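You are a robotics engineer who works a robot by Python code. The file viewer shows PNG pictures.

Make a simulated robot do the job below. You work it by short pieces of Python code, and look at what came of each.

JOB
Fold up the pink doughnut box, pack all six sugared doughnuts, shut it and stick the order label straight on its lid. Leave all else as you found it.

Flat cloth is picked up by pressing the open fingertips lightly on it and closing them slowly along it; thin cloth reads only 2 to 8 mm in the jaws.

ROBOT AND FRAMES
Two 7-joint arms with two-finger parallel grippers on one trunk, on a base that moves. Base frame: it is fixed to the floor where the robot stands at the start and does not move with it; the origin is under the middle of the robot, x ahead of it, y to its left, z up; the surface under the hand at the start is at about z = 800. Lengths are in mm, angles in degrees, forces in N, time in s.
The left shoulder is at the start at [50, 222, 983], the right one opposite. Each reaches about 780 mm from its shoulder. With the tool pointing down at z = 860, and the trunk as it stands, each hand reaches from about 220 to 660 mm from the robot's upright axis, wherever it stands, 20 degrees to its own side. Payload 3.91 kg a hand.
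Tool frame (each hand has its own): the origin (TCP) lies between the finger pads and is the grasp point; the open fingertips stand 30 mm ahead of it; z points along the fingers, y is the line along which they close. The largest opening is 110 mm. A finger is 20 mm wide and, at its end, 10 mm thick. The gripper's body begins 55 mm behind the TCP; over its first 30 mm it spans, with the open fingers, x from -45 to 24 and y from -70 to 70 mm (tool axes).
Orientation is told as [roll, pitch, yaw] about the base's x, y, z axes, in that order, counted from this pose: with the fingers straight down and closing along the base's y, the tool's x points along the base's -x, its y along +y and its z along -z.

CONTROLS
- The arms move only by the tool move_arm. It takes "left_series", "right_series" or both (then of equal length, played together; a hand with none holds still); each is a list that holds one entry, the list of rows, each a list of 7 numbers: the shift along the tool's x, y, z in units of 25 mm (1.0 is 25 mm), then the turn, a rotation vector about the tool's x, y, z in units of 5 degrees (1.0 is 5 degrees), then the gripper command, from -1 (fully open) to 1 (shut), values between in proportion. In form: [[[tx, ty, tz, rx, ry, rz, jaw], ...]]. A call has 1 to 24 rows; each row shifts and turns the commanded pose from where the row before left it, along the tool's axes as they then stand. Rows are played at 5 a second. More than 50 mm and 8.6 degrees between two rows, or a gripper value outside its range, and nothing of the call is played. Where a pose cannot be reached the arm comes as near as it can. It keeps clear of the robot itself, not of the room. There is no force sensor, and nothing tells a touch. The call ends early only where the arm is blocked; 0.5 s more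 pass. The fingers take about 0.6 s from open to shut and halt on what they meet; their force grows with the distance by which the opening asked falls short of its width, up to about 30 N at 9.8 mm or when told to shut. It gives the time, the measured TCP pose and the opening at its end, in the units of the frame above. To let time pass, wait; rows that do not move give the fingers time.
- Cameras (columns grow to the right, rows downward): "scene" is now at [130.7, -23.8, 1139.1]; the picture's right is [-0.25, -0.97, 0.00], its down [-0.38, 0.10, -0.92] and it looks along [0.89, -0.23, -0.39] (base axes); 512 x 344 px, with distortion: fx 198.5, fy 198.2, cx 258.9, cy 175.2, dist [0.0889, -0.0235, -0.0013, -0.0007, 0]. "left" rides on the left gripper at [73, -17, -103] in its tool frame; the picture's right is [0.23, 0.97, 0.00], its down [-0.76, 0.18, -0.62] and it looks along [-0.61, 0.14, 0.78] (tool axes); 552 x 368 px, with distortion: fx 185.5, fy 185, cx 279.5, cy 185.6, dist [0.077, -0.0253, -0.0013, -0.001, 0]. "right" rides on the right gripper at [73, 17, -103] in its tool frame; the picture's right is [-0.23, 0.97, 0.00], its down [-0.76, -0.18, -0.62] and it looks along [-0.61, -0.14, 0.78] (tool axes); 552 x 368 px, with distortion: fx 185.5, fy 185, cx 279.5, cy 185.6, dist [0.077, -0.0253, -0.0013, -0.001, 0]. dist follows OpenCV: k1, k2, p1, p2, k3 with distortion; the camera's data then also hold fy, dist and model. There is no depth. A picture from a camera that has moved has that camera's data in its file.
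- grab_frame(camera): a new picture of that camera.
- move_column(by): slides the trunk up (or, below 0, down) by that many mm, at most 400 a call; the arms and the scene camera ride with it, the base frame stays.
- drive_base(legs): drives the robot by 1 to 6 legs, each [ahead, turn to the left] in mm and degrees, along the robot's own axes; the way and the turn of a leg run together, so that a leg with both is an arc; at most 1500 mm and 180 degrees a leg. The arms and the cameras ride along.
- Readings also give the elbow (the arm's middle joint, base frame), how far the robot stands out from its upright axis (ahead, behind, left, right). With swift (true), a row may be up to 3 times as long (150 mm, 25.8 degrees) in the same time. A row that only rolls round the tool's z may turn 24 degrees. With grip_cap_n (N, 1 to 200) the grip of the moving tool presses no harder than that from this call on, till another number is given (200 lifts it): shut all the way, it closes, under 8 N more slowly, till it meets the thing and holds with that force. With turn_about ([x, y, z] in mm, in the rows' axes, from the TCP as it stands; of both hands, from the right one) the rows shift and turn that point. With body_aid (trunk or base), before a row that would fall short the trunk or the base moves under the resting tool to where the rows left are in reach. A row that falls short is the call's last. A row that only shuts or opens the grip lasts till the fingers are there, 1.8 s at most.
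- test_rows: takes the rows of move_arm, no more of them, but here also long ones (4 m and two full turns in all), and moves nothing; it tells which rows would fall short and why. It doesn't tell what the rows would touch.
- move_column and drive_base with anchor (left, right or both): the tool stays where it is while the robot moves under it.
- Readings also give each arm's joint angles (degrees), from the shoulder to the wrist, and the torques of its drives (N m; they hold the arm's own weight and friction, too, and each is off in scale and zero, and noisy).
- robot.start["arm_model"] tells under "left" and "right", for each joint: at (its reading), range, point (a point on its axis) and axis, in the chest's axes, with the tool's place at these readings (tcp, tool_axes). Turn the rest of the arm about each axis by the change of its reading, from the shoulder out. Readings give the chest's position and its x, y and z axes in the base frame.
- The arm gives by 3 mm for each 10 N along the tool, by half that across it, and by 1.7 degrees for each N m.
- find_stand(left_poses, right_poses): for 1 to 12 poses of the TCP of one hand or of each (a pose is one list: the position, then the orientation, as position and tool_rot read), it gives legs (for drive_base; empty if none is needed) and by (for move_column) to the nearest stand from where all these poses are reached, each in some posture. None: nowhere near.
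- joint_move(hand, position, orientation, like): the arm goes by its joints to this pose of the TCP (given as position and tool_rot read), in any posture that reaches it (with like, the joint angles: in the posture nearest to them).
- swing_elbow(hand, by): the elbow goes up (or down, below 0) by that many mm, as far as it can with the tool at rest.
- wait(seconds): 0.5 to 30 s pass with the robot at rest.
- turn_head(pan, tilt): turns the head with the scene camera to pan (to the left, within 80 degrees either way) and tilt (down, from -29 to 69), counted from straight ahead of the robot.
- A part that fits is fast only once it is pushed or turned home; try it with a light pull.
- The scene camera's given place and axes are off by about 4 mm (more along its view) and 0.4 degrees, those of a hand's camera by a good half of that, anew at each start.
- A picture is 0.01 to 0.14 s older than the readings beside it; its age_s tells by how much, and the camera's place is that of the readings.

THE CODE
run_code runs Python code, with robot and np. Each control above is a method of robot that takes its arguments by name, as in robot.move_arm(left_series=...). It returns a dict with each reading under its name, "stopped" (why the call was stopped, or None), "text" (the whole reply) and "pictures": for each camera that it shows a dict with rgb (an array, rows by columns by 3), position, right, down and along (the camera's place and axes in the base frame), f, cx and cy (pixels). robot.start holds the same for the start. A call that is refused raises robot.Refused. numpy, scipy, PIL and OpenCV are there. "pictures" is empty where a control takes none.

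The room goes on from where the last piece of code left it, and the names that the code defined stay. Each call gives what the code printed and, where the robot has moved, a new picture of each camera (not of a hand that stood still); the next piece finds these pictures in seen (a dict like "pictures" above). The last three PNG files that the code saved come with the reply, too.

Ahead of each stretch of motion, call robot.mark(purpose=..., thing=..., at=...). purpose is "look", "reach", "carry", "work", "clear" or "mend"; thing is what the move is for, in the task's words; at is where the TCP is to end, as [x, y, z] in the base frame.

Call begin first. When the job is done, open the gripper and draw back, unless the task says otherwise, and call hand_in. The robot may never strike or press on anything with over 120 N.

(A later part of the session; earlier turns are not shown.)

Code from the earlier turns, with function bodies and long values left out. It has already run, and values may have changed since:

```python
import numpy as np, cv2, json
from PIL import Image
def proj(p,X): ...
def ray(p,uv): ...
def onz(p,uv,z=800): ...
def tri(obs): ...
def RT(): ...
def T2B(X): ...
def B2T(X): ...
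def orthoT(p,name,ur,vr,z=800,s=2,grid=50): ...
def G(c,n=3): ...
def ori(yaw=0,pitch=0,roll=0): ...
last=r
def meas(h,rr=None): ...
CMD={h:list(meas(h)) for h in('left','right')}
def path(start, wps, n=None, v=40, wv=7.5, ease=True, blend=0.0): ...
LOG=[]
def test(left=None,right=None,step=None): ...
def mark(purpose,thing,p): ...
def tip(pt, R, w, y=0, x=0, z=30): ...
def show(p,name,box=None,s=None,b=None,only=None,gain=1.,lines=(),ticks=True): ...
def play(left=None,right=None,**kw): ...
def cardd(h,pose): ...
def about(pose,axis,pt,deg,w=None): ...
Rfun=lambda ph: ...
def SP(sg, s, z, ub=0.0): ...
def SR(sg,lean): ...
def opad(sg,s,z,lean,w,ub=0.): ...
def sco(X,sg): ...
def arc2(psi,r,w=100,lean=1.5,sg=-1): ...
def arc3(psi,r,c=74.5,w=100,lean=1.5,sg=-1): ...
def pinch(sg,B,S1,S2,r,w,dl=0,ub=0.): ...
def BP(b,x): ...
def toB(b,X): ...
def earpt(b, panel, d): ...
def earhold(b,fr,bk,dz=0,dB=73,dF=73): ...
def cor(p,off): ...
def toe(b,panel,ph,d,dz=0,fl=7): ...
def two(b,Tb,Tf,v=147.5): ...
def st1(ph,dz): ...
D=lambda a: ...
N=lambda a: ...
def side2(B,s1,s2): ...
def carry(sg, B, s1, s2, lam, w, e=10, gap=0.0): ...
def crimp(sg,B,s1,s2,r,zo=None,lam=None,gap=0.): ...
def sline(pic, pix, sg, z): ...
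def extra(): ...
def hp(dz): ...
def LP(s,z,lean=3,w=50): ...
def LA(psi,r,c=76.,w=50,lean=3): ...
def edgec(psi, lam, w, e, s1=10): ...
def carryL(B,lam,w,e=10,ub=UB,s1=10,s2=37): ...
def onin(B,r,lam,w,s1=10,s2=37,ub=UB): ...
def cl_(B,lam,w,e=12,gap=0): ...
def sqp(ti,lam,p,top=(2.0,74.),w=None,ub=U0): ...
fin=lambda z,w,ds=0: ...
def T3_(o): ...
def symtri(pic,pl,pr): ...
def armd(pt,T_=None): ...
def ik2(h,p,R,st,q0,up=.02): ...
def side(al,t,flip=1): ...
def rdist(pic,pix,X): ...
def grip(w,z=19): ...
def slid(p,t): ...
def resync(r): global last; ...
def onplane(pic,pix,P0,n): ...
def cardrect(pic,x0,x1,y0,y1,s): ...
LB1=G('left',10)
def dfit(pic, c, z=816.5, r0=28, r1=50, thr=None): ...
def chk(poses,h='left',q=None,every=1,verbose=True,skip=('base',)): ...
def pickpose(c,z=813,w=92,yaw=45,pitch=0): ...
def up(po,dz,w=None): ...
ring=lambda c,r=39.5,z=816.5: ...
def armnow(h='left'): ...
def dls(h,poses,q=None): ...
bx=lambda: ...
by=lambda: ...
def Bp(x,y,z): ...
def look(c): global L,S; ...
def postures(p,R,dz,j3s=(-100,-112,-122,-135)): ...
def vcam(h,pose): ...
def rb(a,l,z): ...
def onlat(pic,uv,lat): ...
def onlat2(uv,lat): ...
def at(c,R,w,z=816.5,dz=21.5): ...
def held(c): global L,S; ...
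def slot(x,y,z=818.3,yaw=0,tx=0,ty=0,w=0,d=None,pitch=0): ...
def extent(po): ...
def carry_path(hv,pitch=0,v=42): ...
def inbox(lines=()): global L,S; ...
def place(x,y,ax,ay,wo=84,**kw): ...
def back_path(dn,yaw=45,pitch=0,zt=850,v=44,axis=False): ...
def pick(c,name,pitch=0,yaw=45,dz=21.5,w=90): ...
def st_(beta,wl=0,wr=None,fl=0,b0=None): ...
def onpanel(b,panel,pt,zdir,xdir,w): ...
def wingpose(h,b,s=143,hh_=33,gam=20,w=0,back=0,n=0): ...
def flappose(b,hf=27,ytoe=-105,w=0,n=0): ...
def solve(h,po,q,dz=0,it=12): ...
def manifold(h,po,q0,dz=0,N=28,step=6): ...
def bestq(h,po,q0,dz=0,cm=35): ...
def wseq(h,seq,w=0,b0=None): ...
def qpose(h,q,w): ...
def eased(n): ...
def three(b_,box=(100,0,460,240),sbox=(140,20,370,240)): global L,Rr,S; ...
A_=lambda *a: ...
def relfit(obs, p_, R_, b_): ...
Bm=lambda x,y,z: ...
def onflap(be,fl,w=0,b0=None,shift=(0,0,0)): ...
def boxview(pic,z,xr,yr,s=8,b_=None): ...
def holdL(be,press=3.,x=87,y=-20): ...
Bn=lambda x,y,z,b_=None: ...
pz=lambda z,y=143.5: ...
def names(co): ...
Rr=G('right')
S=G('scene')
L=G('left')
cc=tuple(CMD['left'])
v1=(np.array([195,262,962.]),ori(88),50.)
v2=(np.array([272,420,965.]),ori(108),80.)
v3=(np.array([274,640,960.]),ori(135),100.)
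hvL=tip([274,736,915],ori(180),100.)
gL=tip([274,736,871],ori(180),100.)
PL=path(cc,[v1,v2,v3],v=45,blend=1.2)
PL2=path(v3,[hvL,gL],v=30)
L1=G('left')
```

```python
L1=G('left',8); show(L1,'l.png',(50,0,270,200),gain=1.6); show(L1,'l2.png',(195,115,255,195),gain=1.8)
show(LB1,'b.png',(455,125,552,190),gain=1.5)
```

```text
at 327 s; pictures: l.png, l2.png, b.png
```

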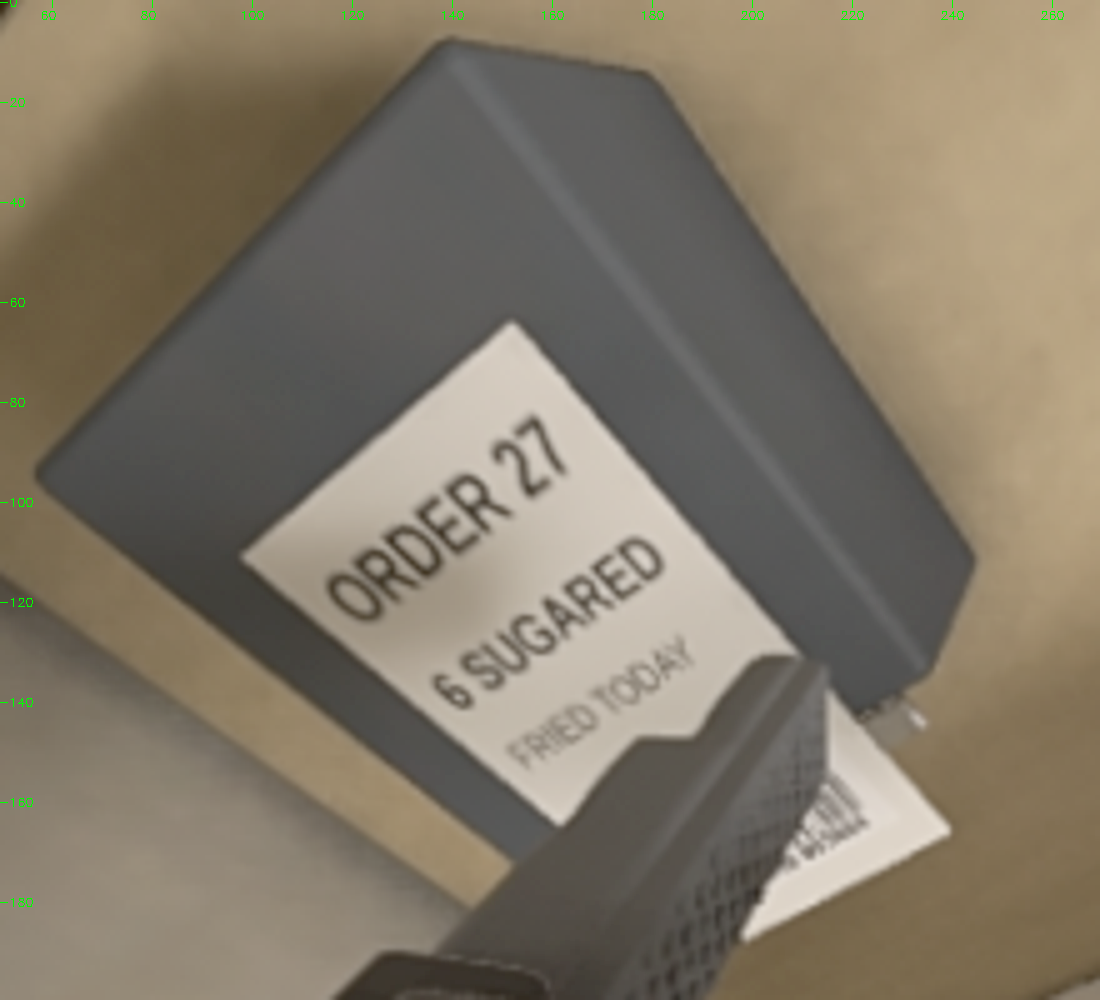

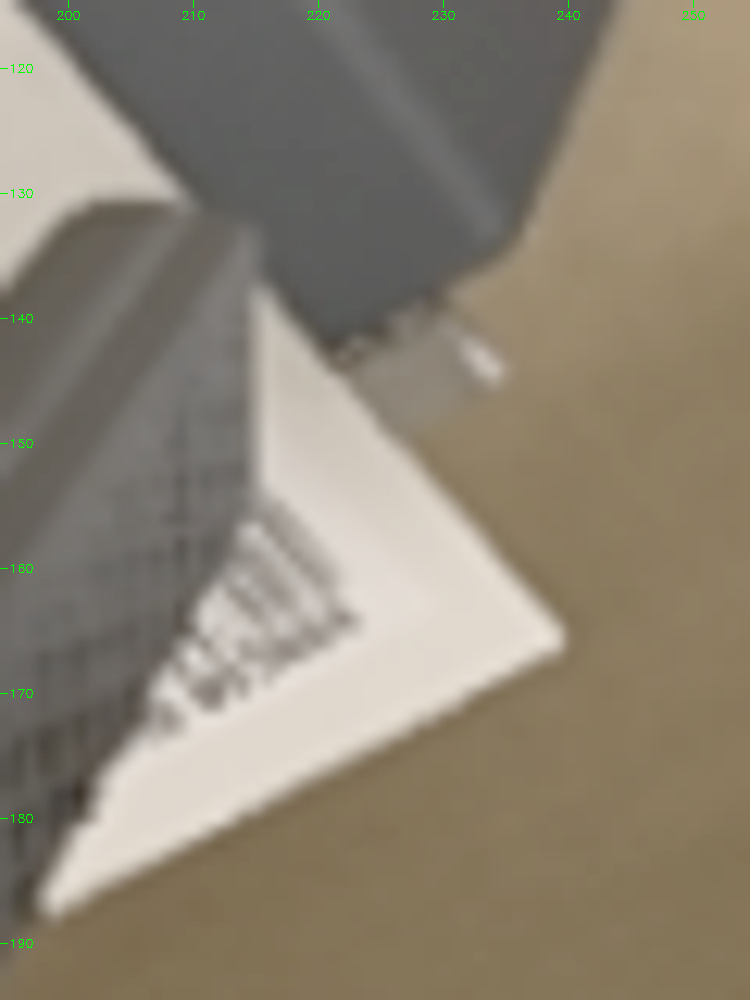

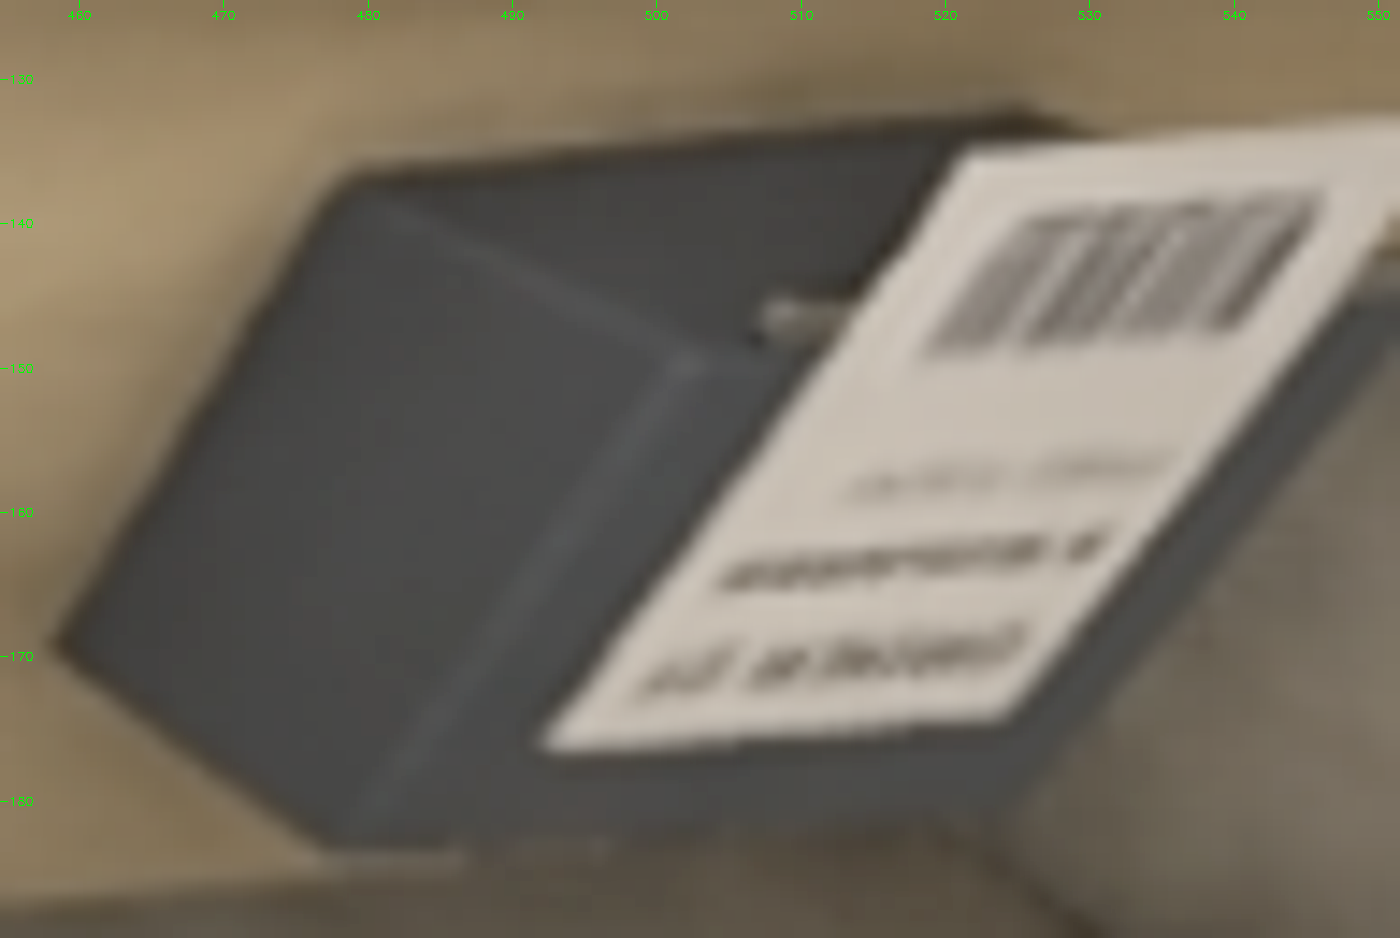

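```python
pts_={'farR':((151.8,63.4),(491.8,176.7)),'farL':((97.3,110.4),(524.3,174.5)),'nearR':((240.2,165.7),(521.2,134.7)),'metal':((235,144.7),(507.5,145.2)),'foot front R':((244.7,112),(477.7,136.8)),'foot back R':((179.5,14),(458,169))}
for k,(a_,b_) in pts_.items():
    t_=tri([(L1,a_),(LB1,b_)])
    print(k,t_ if not isinstance(t_,tuple) else (B2T(t_[0]).round(1),t_[1:]))
for z in (872,876,880,884):
    C_=np.array([B2T(onz(L1,px,z))[0] for px in [(151.8,63.4),(97.3,110.4),(197.3,188.2),(240.2,165.7),(235,144.7),(230,139)]])
    print(z,C_[:,:2].round(1).tolist(),[round(np.linalg.norm(C_[i]-C_[(i+1)%4]),1) for i in range(4)])
```

```text
farR (array([378.9, 705.3, 867.2]), ([array([-0.1, -1.6]), array([ 0.6, -0.2])],))
farL (array([380.6, 782.1, 869.8]), ([array([ 0.3, -1.1]), array([ 0.7, -0. ])],))
nearR (array([260.4, 707.6, 867.1]), ([array([ 0.4, -1. ]), array([ 0.9, -0.1])],))
metal (array([285.4, 694.4, 865.9]), ([array([ 0.5, -1.8]), array([ 1.4, -0.3])],))
foot front R (array([295.2, 686.4, 793.9]), ([array([ 0.2, -0.9]), array([ 0.6, -0.2])],))
foot back R (array([404.8, 685.3, 788.8]), ([array([0.3, 1.4]), array([-0.3,  0.3])],))
872 [[377.1, 703.7], [379.7, 781.3], [263.5, 776.0], [261.5, 706.2], [285.7, 693.4], [293.6, 693.6]] [np.float64(77.7), np.float64(116.4), np.float64(69.8), np.float64(115.6)]
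876 [[376.3, 701.5], [378.9, 777.5], [265.0, 772.3], [263.1, 704.0], [286.9, 691.5], [294.6, 691.7]] [np.float64(76.1), np.float64(113.9), np.float64(68.3), np.float64(113.2)]
880 [[375.5, 699.3], [378.0, 773.7], [266.6, 768.6], [264.8, 701.8], [288.0, 689.6], [295.5, 689.7]] [np.float64(74.4), np.float64(111.5), np.float64(66.9), np.float64(110.8)]
884 [[374.7, 697.2], [377.1, 769.9], [268.2, 765.0], [266.4, 699.6], [289.1, 687.6], [296.5, 687.8]] [np.float64(72.8), np.float64(109.0), np.float64(65.4), np.float64(108.3)]
at 327 s; pictures: none, as the robot has not moved
```

```python
hvL=tip([272,741,903],ori(178.5),100.)
cc=tuple(CMD['left'])
PL2=path(cc,[tip([272,738,922],ori(176),100.),hvL],v=35,blend=.5)
chk(PL2,every=3); t_=test(left=PL2)
if 'every row' in t_['text']:
    mark('reach','order label',tip([272,741,870],ori(178.5),100.)[0]); play(left=PL2)
    L2=G('left',8); show(L2,'l.png',gain=1.4); print('armd',armd(armnow()))
```

```text
0 [274. 647. 959.] q [ 103  102 -118   68  -87   75  -30] elb [  -3.  684. 1222.] armcard,handcard,armbox,handbox,jmargin,reach (84, 118, 418, 479, 29, 508)
3 [273. 694. 956.] q [ 103  102 -119   60  -84   74  -20] elb [  -6.  686. 1221.] armcard,handcard,armbox,handbox,jmargin,reach (81, 123, 418, 518, 28, 528)
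6 [272. 738. 945.] q [  96   99 -122   48  -73   70  -12] elb [   5.  678. 1227.] armcard,handcard,armbox,handbox,jmargin,reach (81, 129, 418, 557, 25, 551)
7 [272. 741. 933.] q [  88   97 -122   46  -64   66  -13] elb [  13.  671. 1231.] armcard,handcard,armbox,handbox,jmargin,reach (79, 128, 418, 558, 25, 555)
min [ 79 118 418 479  25 508] maxreach 555
every row is in reach
left p [272.3 741.4 931.8] rpy [  0.2   0.2 178.4] w 100.5 | meas-cmd [ 0.3  0.4 -1.2] [-0.2 -0.2 -0.1] q [ 105   98 -133   46  -70   68  -12] elb [  10.  675. 1221.]
right p [-231.2  -40.1  887.9] rpy [-88.   82.4 130.7] w 20.0 | meas-cmd [ 4.9 -2.3  2. ] [-0.1  0.3  0.3] q [  20   51  -60   80  -16   61 -122] elb [-598.  -78. 1057.]
t 329.0 chest [-378.  328. 1241.] stopped None
armd 71.83683582177548
at 329 s; pictures: scene, left, l.png
```

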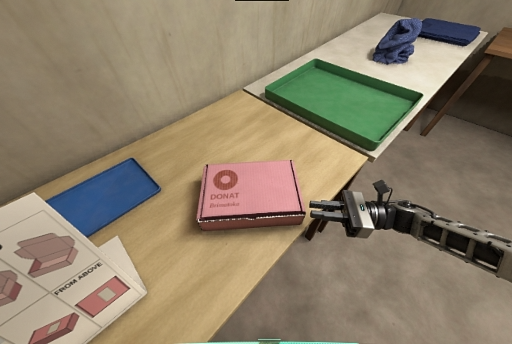

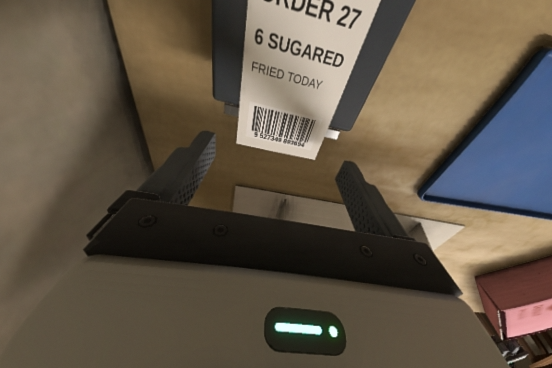

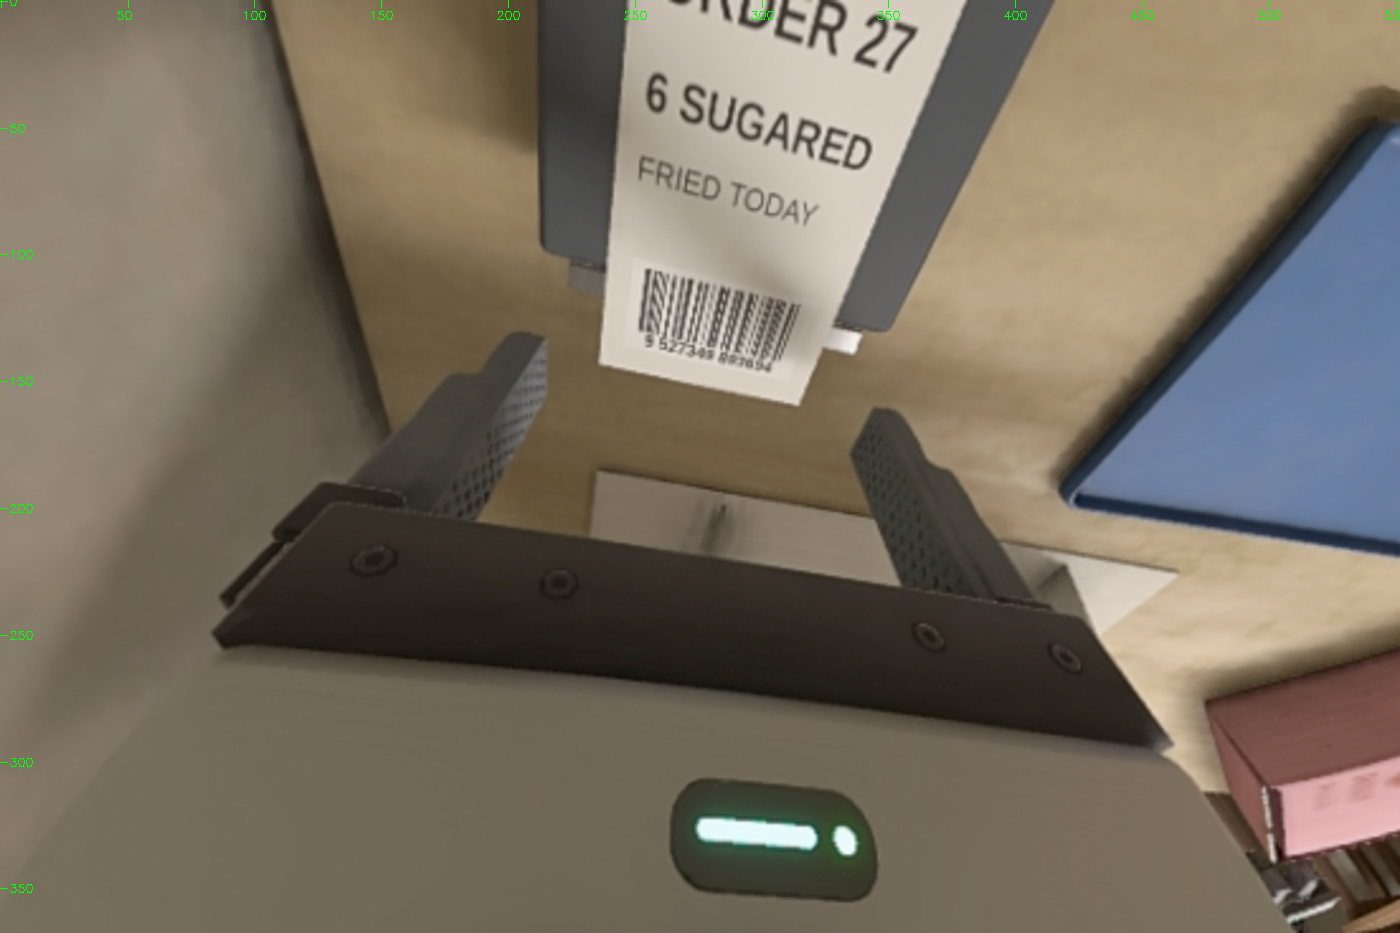

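```python
show(L2,'l.png',(205,80,365,190),gain=1.4)
from scipy.ndimage import gaussian_filter
def og(p,z,ur,vr,s=4):
    im=orthoT(p,None,ur,vr,z=z,s=s,grid=0).astype(np.float32).mean(2); return im
for reg in [((325,350),(712,770)),((345,368),(708,755))]:
    res_=[]
    for z in np.arange(864,882,1.):
        a_,b_=og(L1,z,*reg),og(L2,z,*reg); a_=gaussian_filter(a_,2)-gaussian_filter(a_,14); b_=gaussian_filter(b_,3)-gaussian_filter(b_,14)
        sh,_=cv2.phaseCorrelate(a_,b_,cv2.createHanningWindow(a_.shape[::-1],cv2.CV_32F))
        res_.append((z,round(float((a_*b_).sum()/np.sqrt((a_**2).sum()*(b_**2).sum())),2),round(sh[0]/4,1),round(sh[1]/4,1)))
    print(res_)
print(B2T(tri([(L1,(240.2,165.7)),(L2,(314.5,159.2))])[0]),tri([(L1,(240.2,165.7)),(L2,(314.5,159.2))])[1])
print(B2T(tri([(L1,(235,144.7)),(L2,(337,139.3))])[0]),tri([(L1,(235,144.7)),(L2,(337,139.3))])[1])
Image.fromarray(np.hstack([orthoT(p_,None,(245,395),(675,805),z=873,s=5,grid=20) for p_ in (L1,L2)])).save('o.png')
```

```text
[(np.float64(864.0), 0.38, -2.1, 1.8), (np.float64(865.0), 0.29, 10.3, 0.2), (np.float64(866.0), 0.31, 9.4, 0.2), (np.float64(867.0), 0.43, 8.6, 0.2), (np.float64(868.0), 0.5, 7.8, 0.1), (np.float64(869.0), 0.46, 7.0, 0.1), (np.float64(870.0), 0.37, 6.1, 0.1), (np.float64(871.0), 0.36, 5.3, 0.1), (np.float64(872.0), 0.37, 4.3, 0.1), (np.float64(873.0), 0.32, 3.5, 0.0), (np.float64(874.0), 0.24, 2.7, 0.0), (np.float64(875.0), 0.36, 2.2, -0.1), (np.float64(876.0), 0.71, 1.0, -0.0), (np.float64(877.0), 0.96, 0.1, -0.0), (np.float64(878.0), 0.81, -0.9, -0.1), (np.float64(879.0), 0.45, -1.6, -0.1), (np.float64(880.0), 0.27, -2.5, -0.1), (np.float64(881.0), 0.31, -3.3, -0.2)]
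[(np.float64(864.0), 0.06, 11.2, 0.2), (np.float64(865.0), 0.1, 10.3, 0.1), (np.float64(866.0), 0.16, 9.5, 0.1), (np.float64(867.0), 0.18, 8.7, 0.1), (np.float64(868.0), 0.14, 7.8, 0.1), (np.float64(869.0), 0.08, 7.0, 0.0), (np.float64(870.0), 0.03, 6.1, 0.0), (np.float64(871.0), 0.01, 5.1, 0.0), (np.float64(872.0), -0.03, 0.5, 0.2), (np.float64(873.0), -0.09, 3.5, 0.0), (np.float64(874.0), -0.09, 2.7, -0.0), (np.float64(875.0), 0.09, 1.8, -0.0), (np.float64(876.0), 0.44, 1.0, -0.0), (np.float64(877.0), 0.68, 0.1, -0.1), (np.float64(878.0), 0.54, -0.4, -0.1), (np.float64(879.0), 0.16, -1.5, -0.1), (np.float64(880.0), -0.11, -2.3, -0.1), (np.float64(881.0), -0.15, -3.3, -0.1)]
[263.03 704.46 875.  ] [array([-0.1, -0.2]), array([-0.1,  0.3])]
[286.92 691.56 875.85] [array([-0. , -0.1]), array([-0.1,  0.1])]
at 329 s; pictures: l.png, o.png
```

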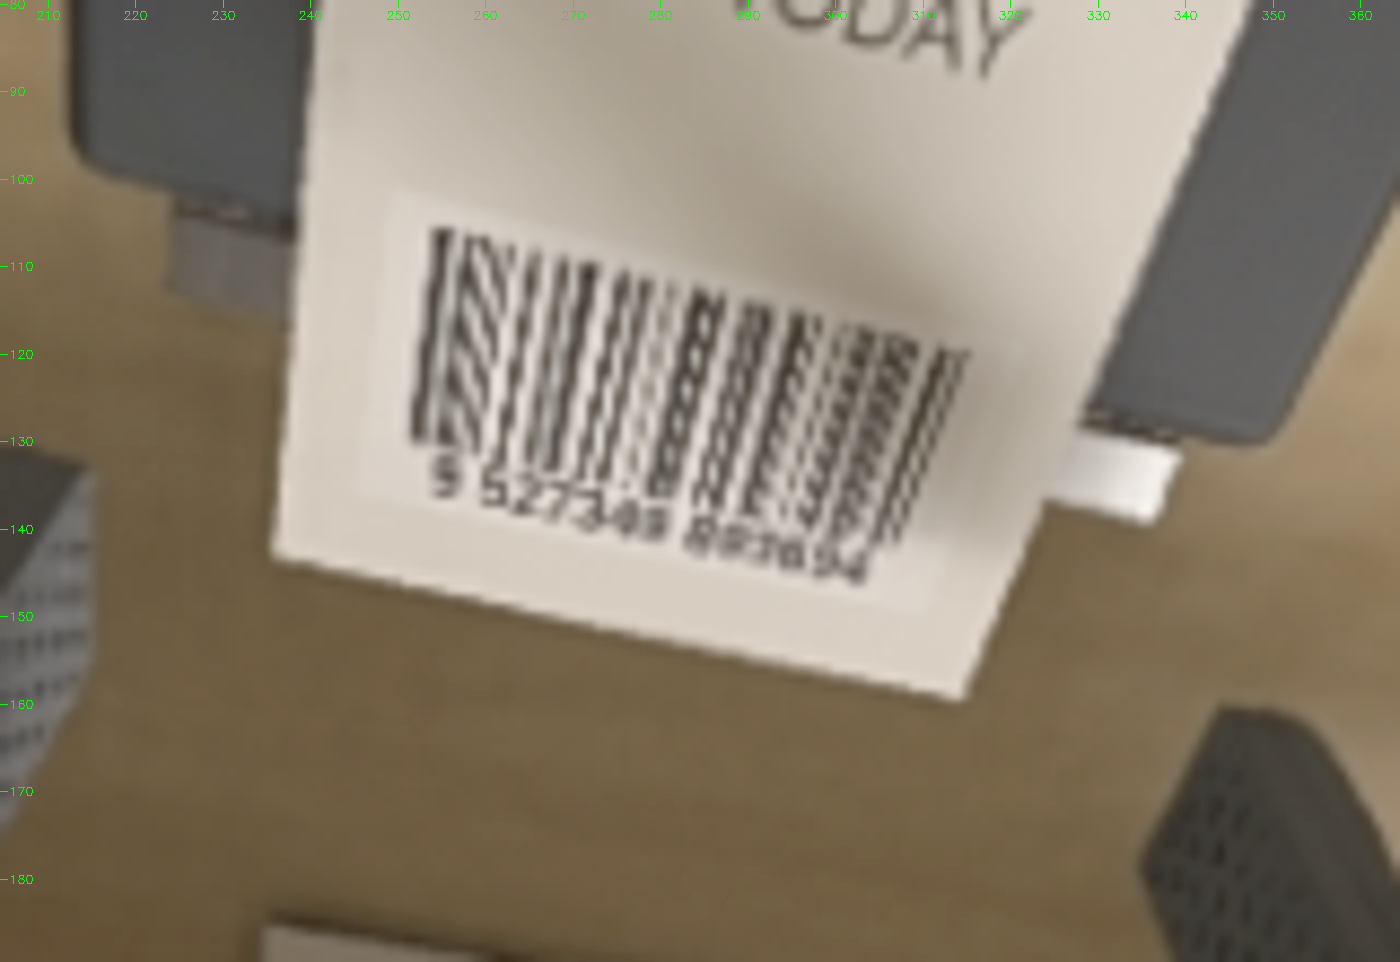

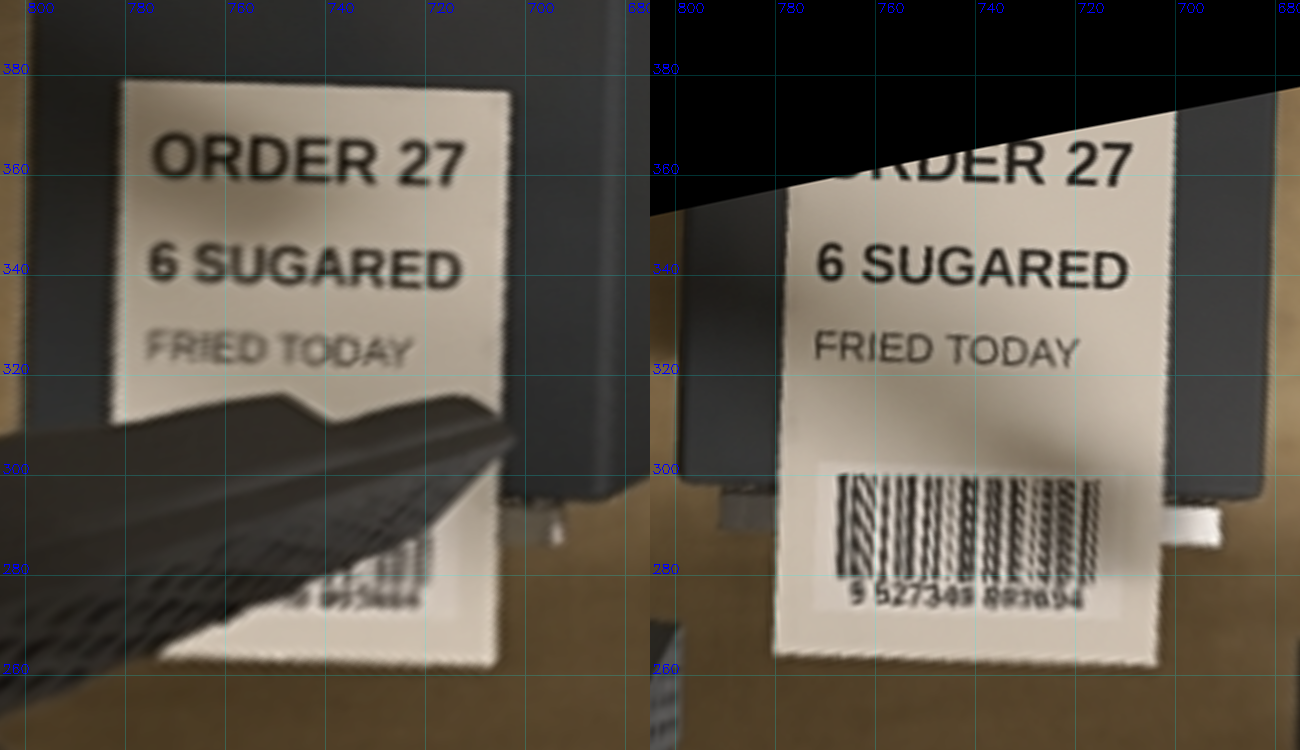

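```python
for z in (875,877):
    C_={k:B2T(onz(L2,px,z))[0][:2].round(1) for k,px in dict(nL=(235.5,143),nR=(314.8,159.7),mL=(223.3,112.7),mR=(336.3,139.3),eL=(240.9,80),eR=(347.3,80)).items()}
    print(z,C_,np.linalg.norm(C_['nL']-C_['nR']),(C_['nL']+C_['nR'])/2)
    for a_,b_ in(('nL','eL'),('nR','eR'),('nR','nL'),('mR','mL')):
        d_=C_[b_]-C_[a_]; print(a_,b_,np.degrees(np.arctan2(d_[1],d_[0])).round(1))
# where the pads' tip corners project
pm,Rm,wm=meas('left')
for sx in(-10,10):
    for sy in(-1,1): print(sx,sy,proj(L2,T2B(pm+Rm@np.array([sx,sy*wm/2,30])))[0].round(1),(pm+Rm@np.array([sx,sy*wm/2,30])).round(1))
```

```text
875 {'nL': array([265.3, 780.3]), 'nR': array([262.9, 704. ]), 'mL': array([290. , 791.1]), 'mR': array([286.6, 691.8]), 'eL': array([316.1, 778.6]), 'eR': array([331.2, 702.1])} 76.3377364086727 [264.1  742.15]
nL eL -1.9
nR eR -1.6
nR nL 88.2
mR mL 88.0
877 {'nL': array([266.3, 780. ]), 'nR': array([263.9, 704.7]), 'mL': array([290.7, 790.7]), 'mR': array([287.3, 692.6]), 'eL': array([316.5, 778.3]), 'eR': array([331.4, 702.8])} 75.33823730351006 [265.1  742.35]
nL eL -1.9
nR eR -1.6
nR nL 88.2
mR mL 88.0
-10 -1 [214.6 156.7] [263.8 791.8 901.6]
-10 1 [332.7 179.8] [261.  691.3 901.9]
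10 -1 [214.7 133.1] [283.8 791.2 901.7]
10 1 [342.8 160.4] [280.9 690.7 902. ]
at 329 s; pictures: none, as the robot has not moved
```

```python
ya=-1.8; eu=np.array([np.cos(np.radians(ya)),np.sin(np.radians(ya)),0])
offl=meas('left')[0]-CMD['left'][0]
gp=np.array([264.8,742.3,871.5])+eu*10.5
gL=tip(gp-offl*[1,1,.7],ori(180+ya),88.)
cc=tuple(CMD['left'])
PG=path(cc,[gL],n=4)
chk(PG,verbose=False); t_=test(left=PG)
if 'every row' in t_['text']:
    mark('reach','order label',gL[0]+offl); play(left=PG)
    L3=G('left',5); show(L3,'l.png',(180,60,400,210),gain=1.4); print('armd',armd(armnow()))
    for z in (876.5,):
        Image.fromarray(orthoT(L3,None,(245,345),(675,805),z=z,s=7,grid=10)).save('o.png')
```

```text
min [ 68 124 419 559  21 556] maxreach 565
every row is in reach
left p [276.8 741.2 901.6] rpy [  0.2   0.2 178.4] w 88.2 | meas-cmd [ 1.8 -0.4 -0.7] [-0.2 -0.2  0.2] q [  93   89 -148   39  -41   59  -21] elb [  41.  650. 1224.]
right p [-231.3  -40.2  887.8] rpy [-88.   82.4 130.8] w 20.0 | meas-cmd [ 4.8 -2.4  1.9] [-0.1  0.3  0.4] q [  20   51  -60   80  -16   61 -122] elb [-598.  -78. 1057.]
t 330.5 chest [-378.  328. 1241.] stopped None
armd 67.8852569484732
at 331 s; pictures: scene, left, l.png, o.png
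```

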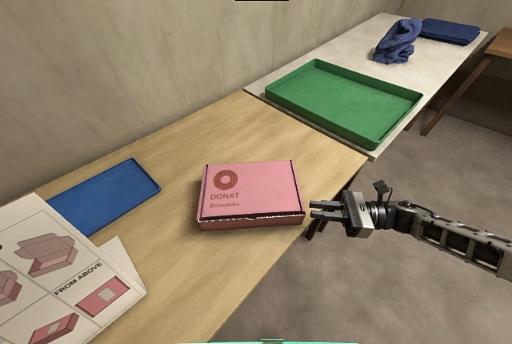

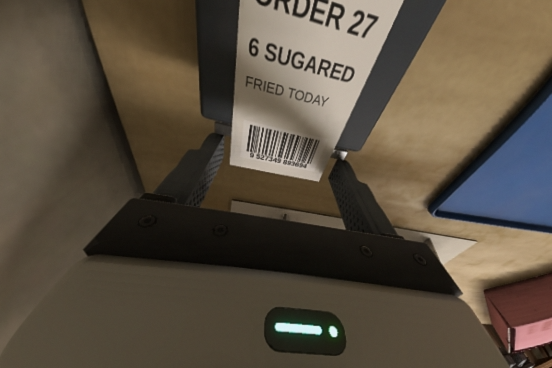

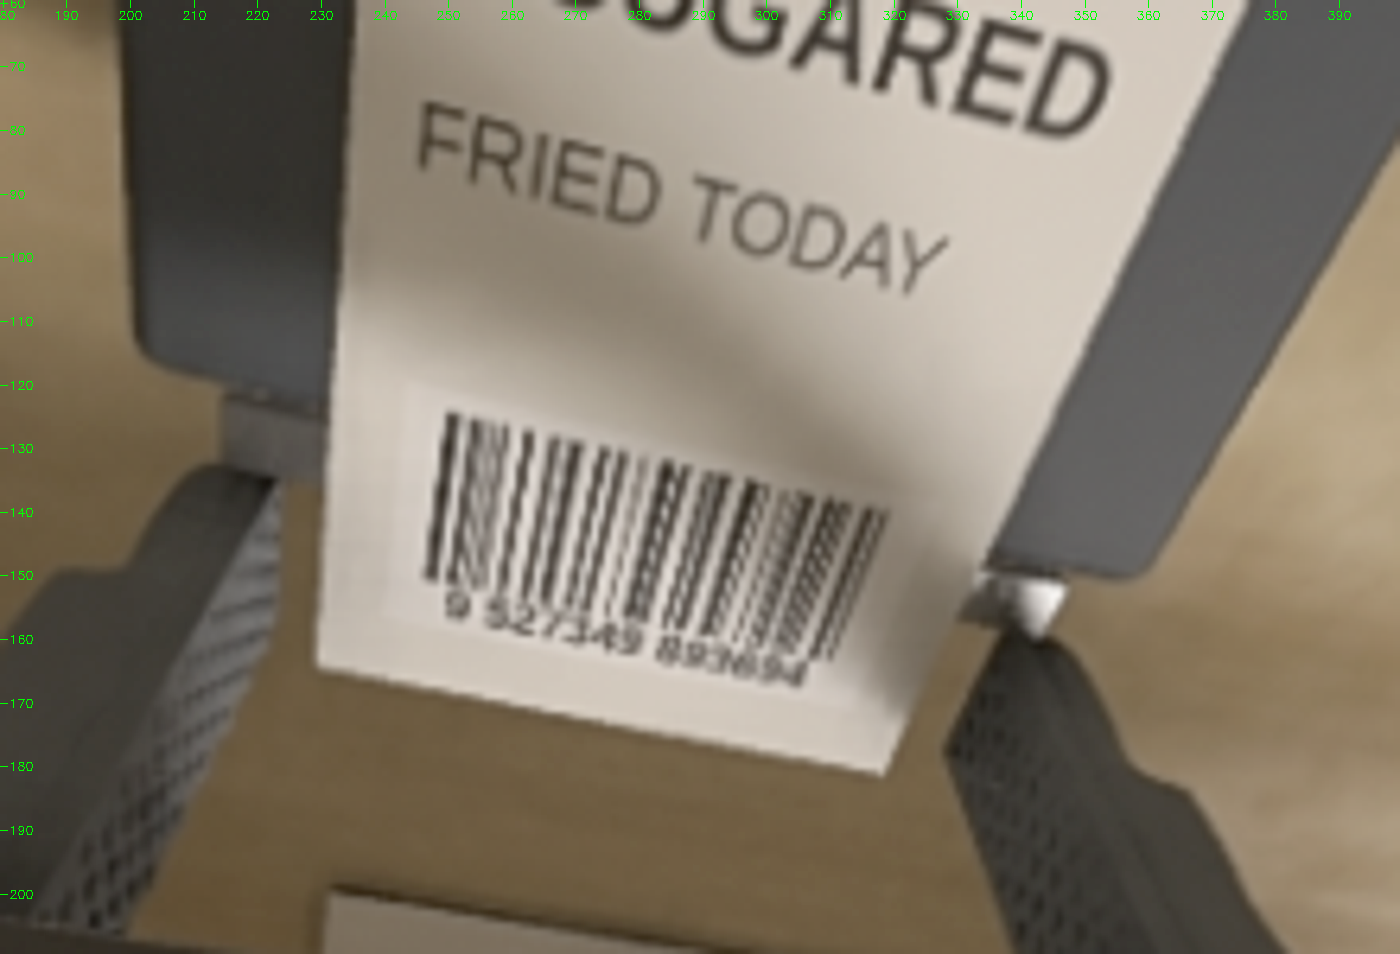

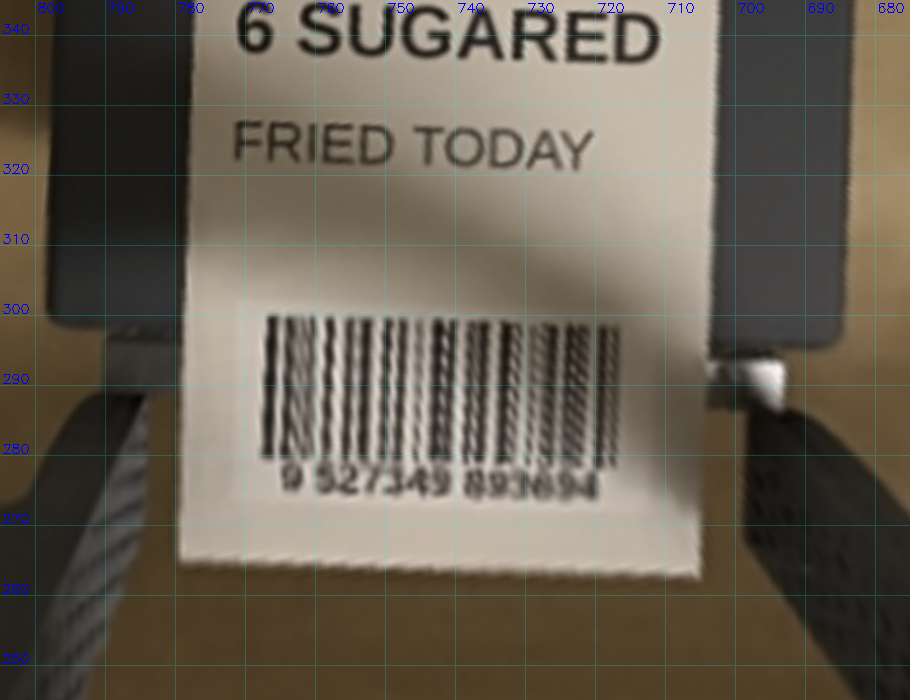

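```python
cc=tuple(CMD['left']); g2=(cc[0]+[-2.2,0.6,-1.0],cc[1],82.)
mark('reach','order label',g2[0])
play(left=[g2,(g2[0],g2[1],70.)],grip_cap_n=5)
L4=G('left',5); show(L4,'l.png',(180,0,420,210),gain=1.4)
Image.fromarray(orthoT(L4,None,(245,345),(675,805),z=876,s=7,grid=10)).save('o.png')
```

```text
left p [272.6 742.  900.3] rpy [  0.1  -0.1 178.5] w 76.0 | meas-cmd [-0.2 -0.2 -1. ] [-0.1  0.1  0.3] q [  93   89 -147   40  -43   59  -20] elb [  37.  651. 1227.]
right p [-231.4  -40.   887.9] rpy [-88.1  82.4 130.7] w 20.0 | meas-cmd [ 4.7 -2.2  2. ] [-0.1  0.3  0.4] q [  20   51  -60   80  -16   61 -122] elb [-598.  -78. 1057.]
t 332.2 chest [-378.  328. 1241.] stopped None
at 332 s; pictures: scene, left, l.png, o.png
```

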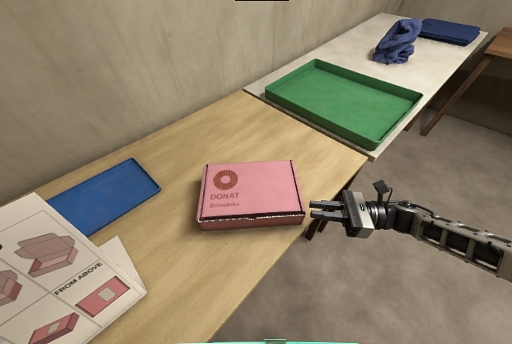

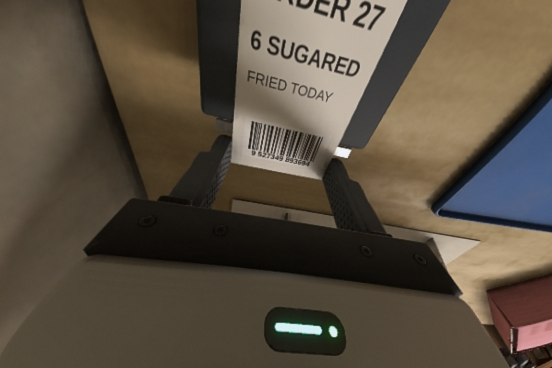

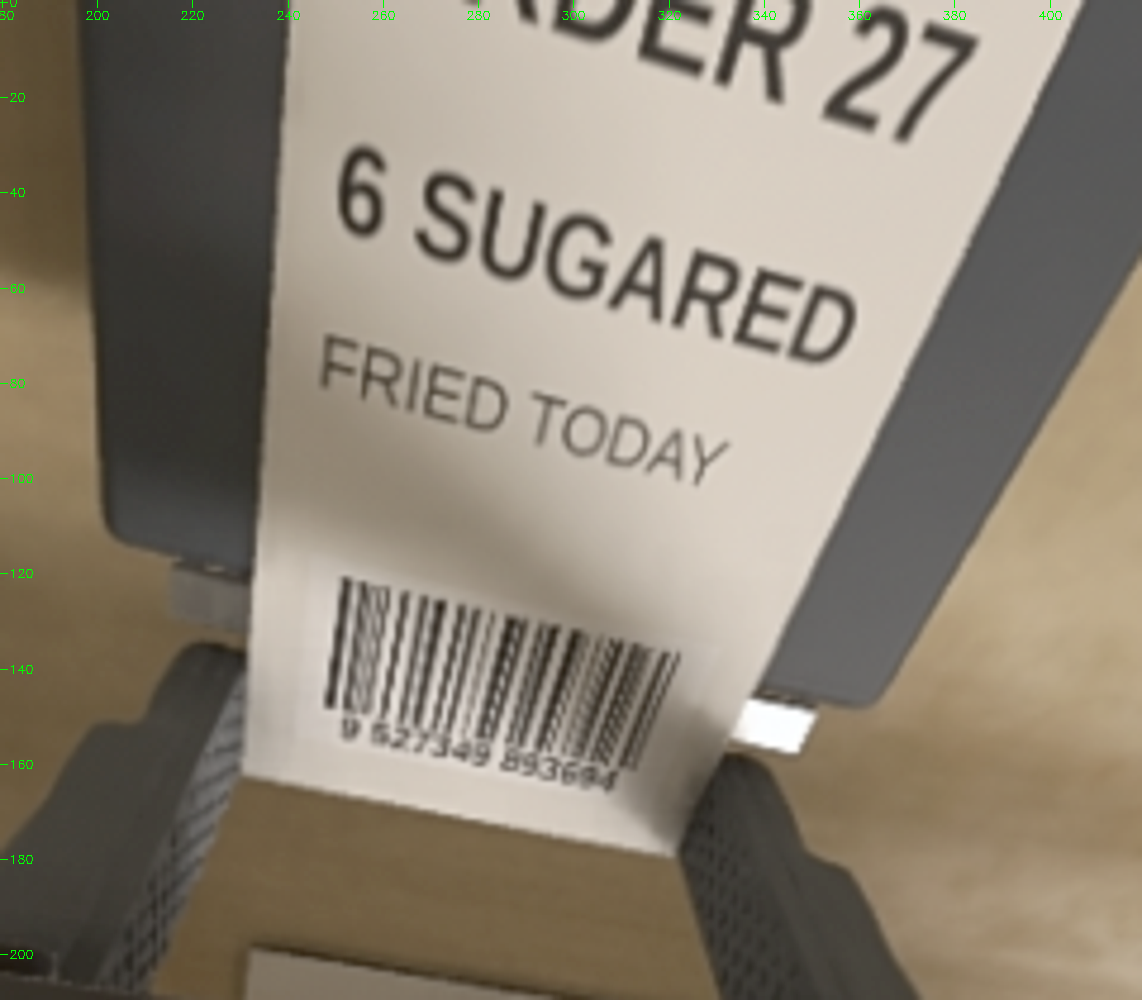

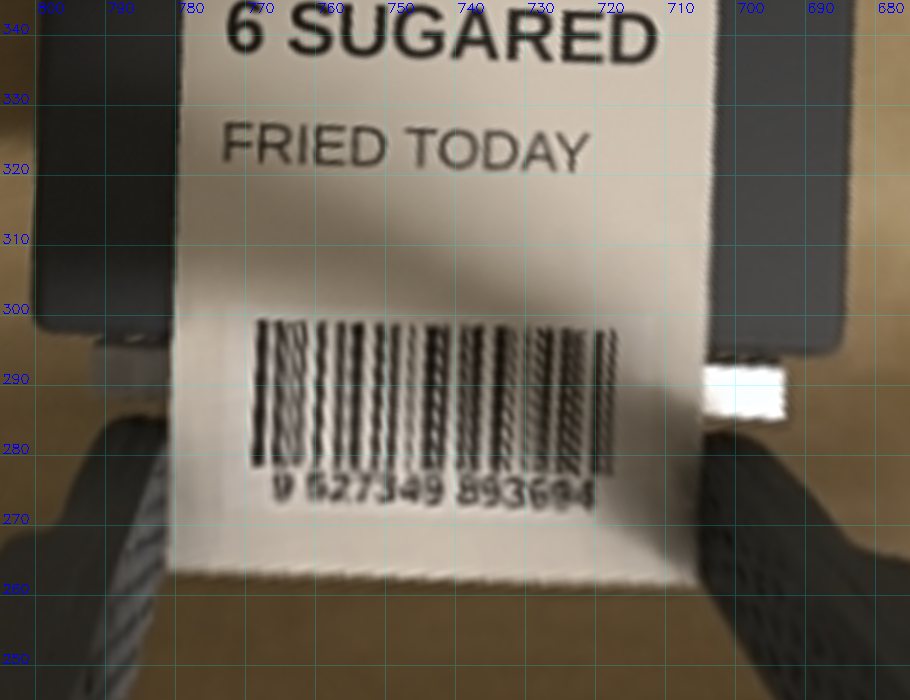

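```python
cc=tuple(CMD['left']); g3=(cc[0]+[-3,0,12],cc[1],cc[2])
mark('carry','order label',g3[0])
play(left=path(cc,[g3],n=4,ease=False))
L5=G('left',5); show(L5,'l.png',(180,0,420,210),gain=1.4)
```

```text
left p [270.6 741.9 913.3] rpy [  0.1   0.  178.4] w 69.9 | meas-cmd [ 0.7 -0.3 -0. ] [-0.1  0.   0.2] q [  89   94 -132   44  -55   62  -16] elb [  25.  663. 1227.]
right p [-231.3  -40.2  887.7] rpy [-88.1  82.4 130.4] w 20.0 | meas-cmd [ 4.8 -2.4  1.8] [-0.1  0.3  0.1] q [  20   51  -60   80  -16   62 -122] elb [-600.  -75. 1060.]
t 333.6 chest [-377.  327. 1243.] stopped None
at 334 s; pictures: scene, left, l.png
```

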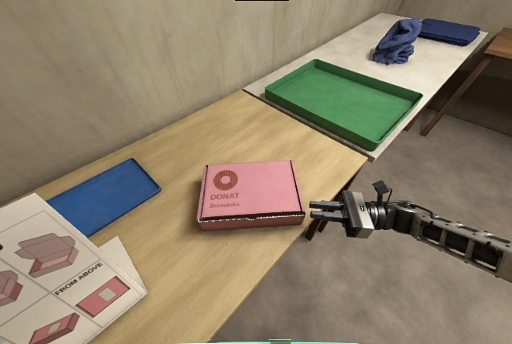

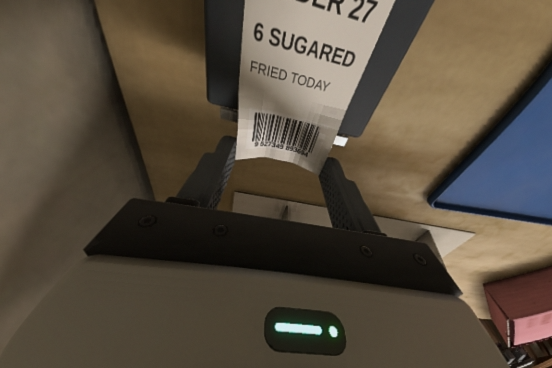

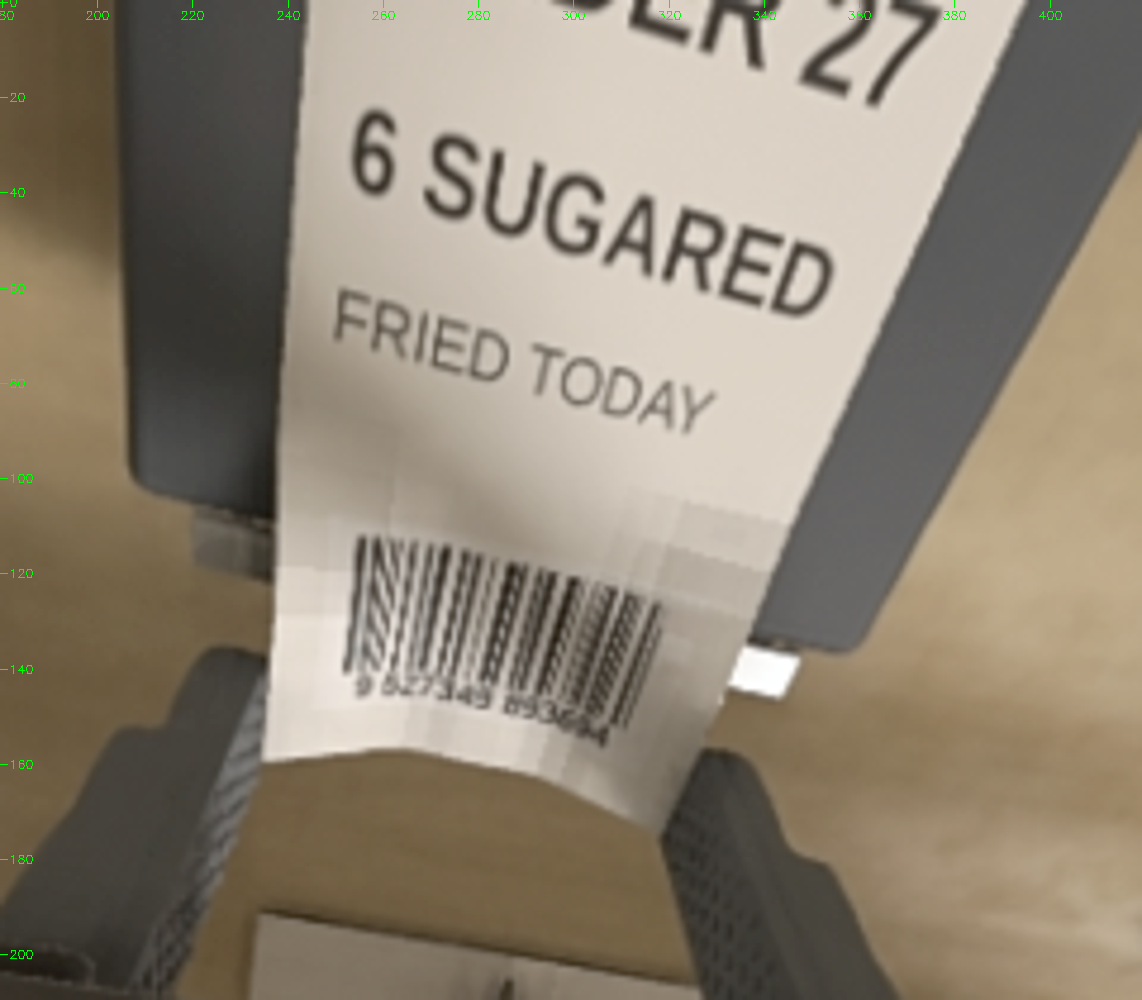

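```python
L5=G('left',10); show(L5,'l.png',(210,85,365,190),gain=1.2)
def onpad(pic,px,side,rr):
    pm,Rm,wm=meas('left',rr); o_=B2T(np.array(pic['position'])); d_=RT().T@ray(pic,px)[0]
    o_=Rm.T@(o_-pm); d_=Rm.T@d_; t_=(side*wm/2-o_[1])/d_[1]; return (o_+t_*d_).round(1)
r5=last; r4=[l_ for l_ in LOG if abs(l_['left_width']-76)<.5][-1]
print(onpad(L4,(230.3,161.8),-1,r4),onpad(L4,(321.8,179),1,r4))
print(onpad(L5,(234.5,159.5),-1,r5),onpad(L5,(318.5,174.3),1,r5))
print(last['left_joint torques'],r4['left_joint torques'])
print([k for k in last.keys()])
```

```text
[ -5.7 -38.   18. ] [-10.7  38.   26.1]
[ -8.5 -35.   27.6] [-6.7 35.  27.3]
[0.88, 0.18, 2.58, -1.74, 0.27, 0.37, -0.07] [2.49, -1.83, 3.2, -2.92, 0.29, -0.23, -0.05]
['stopped', 'text', 'time_s', 'left_position', 'left_tool_rot', 'left_width', 'left_joint angles', 'left_joint torques', 'left_elbow', 'right_position', 'right_tool_rot', 'right_width', 'right_joint angles', 'right_joint torques', 'right_elbow', "left joints allow a turn about the tool's z of", 'trunk travel left (down, up)', 'robot x, y, heading', 'stands out', 'chest position', 'chest axes', 'head pan, tilt', 'pictures']
at 334 s; pictures: l.png
```

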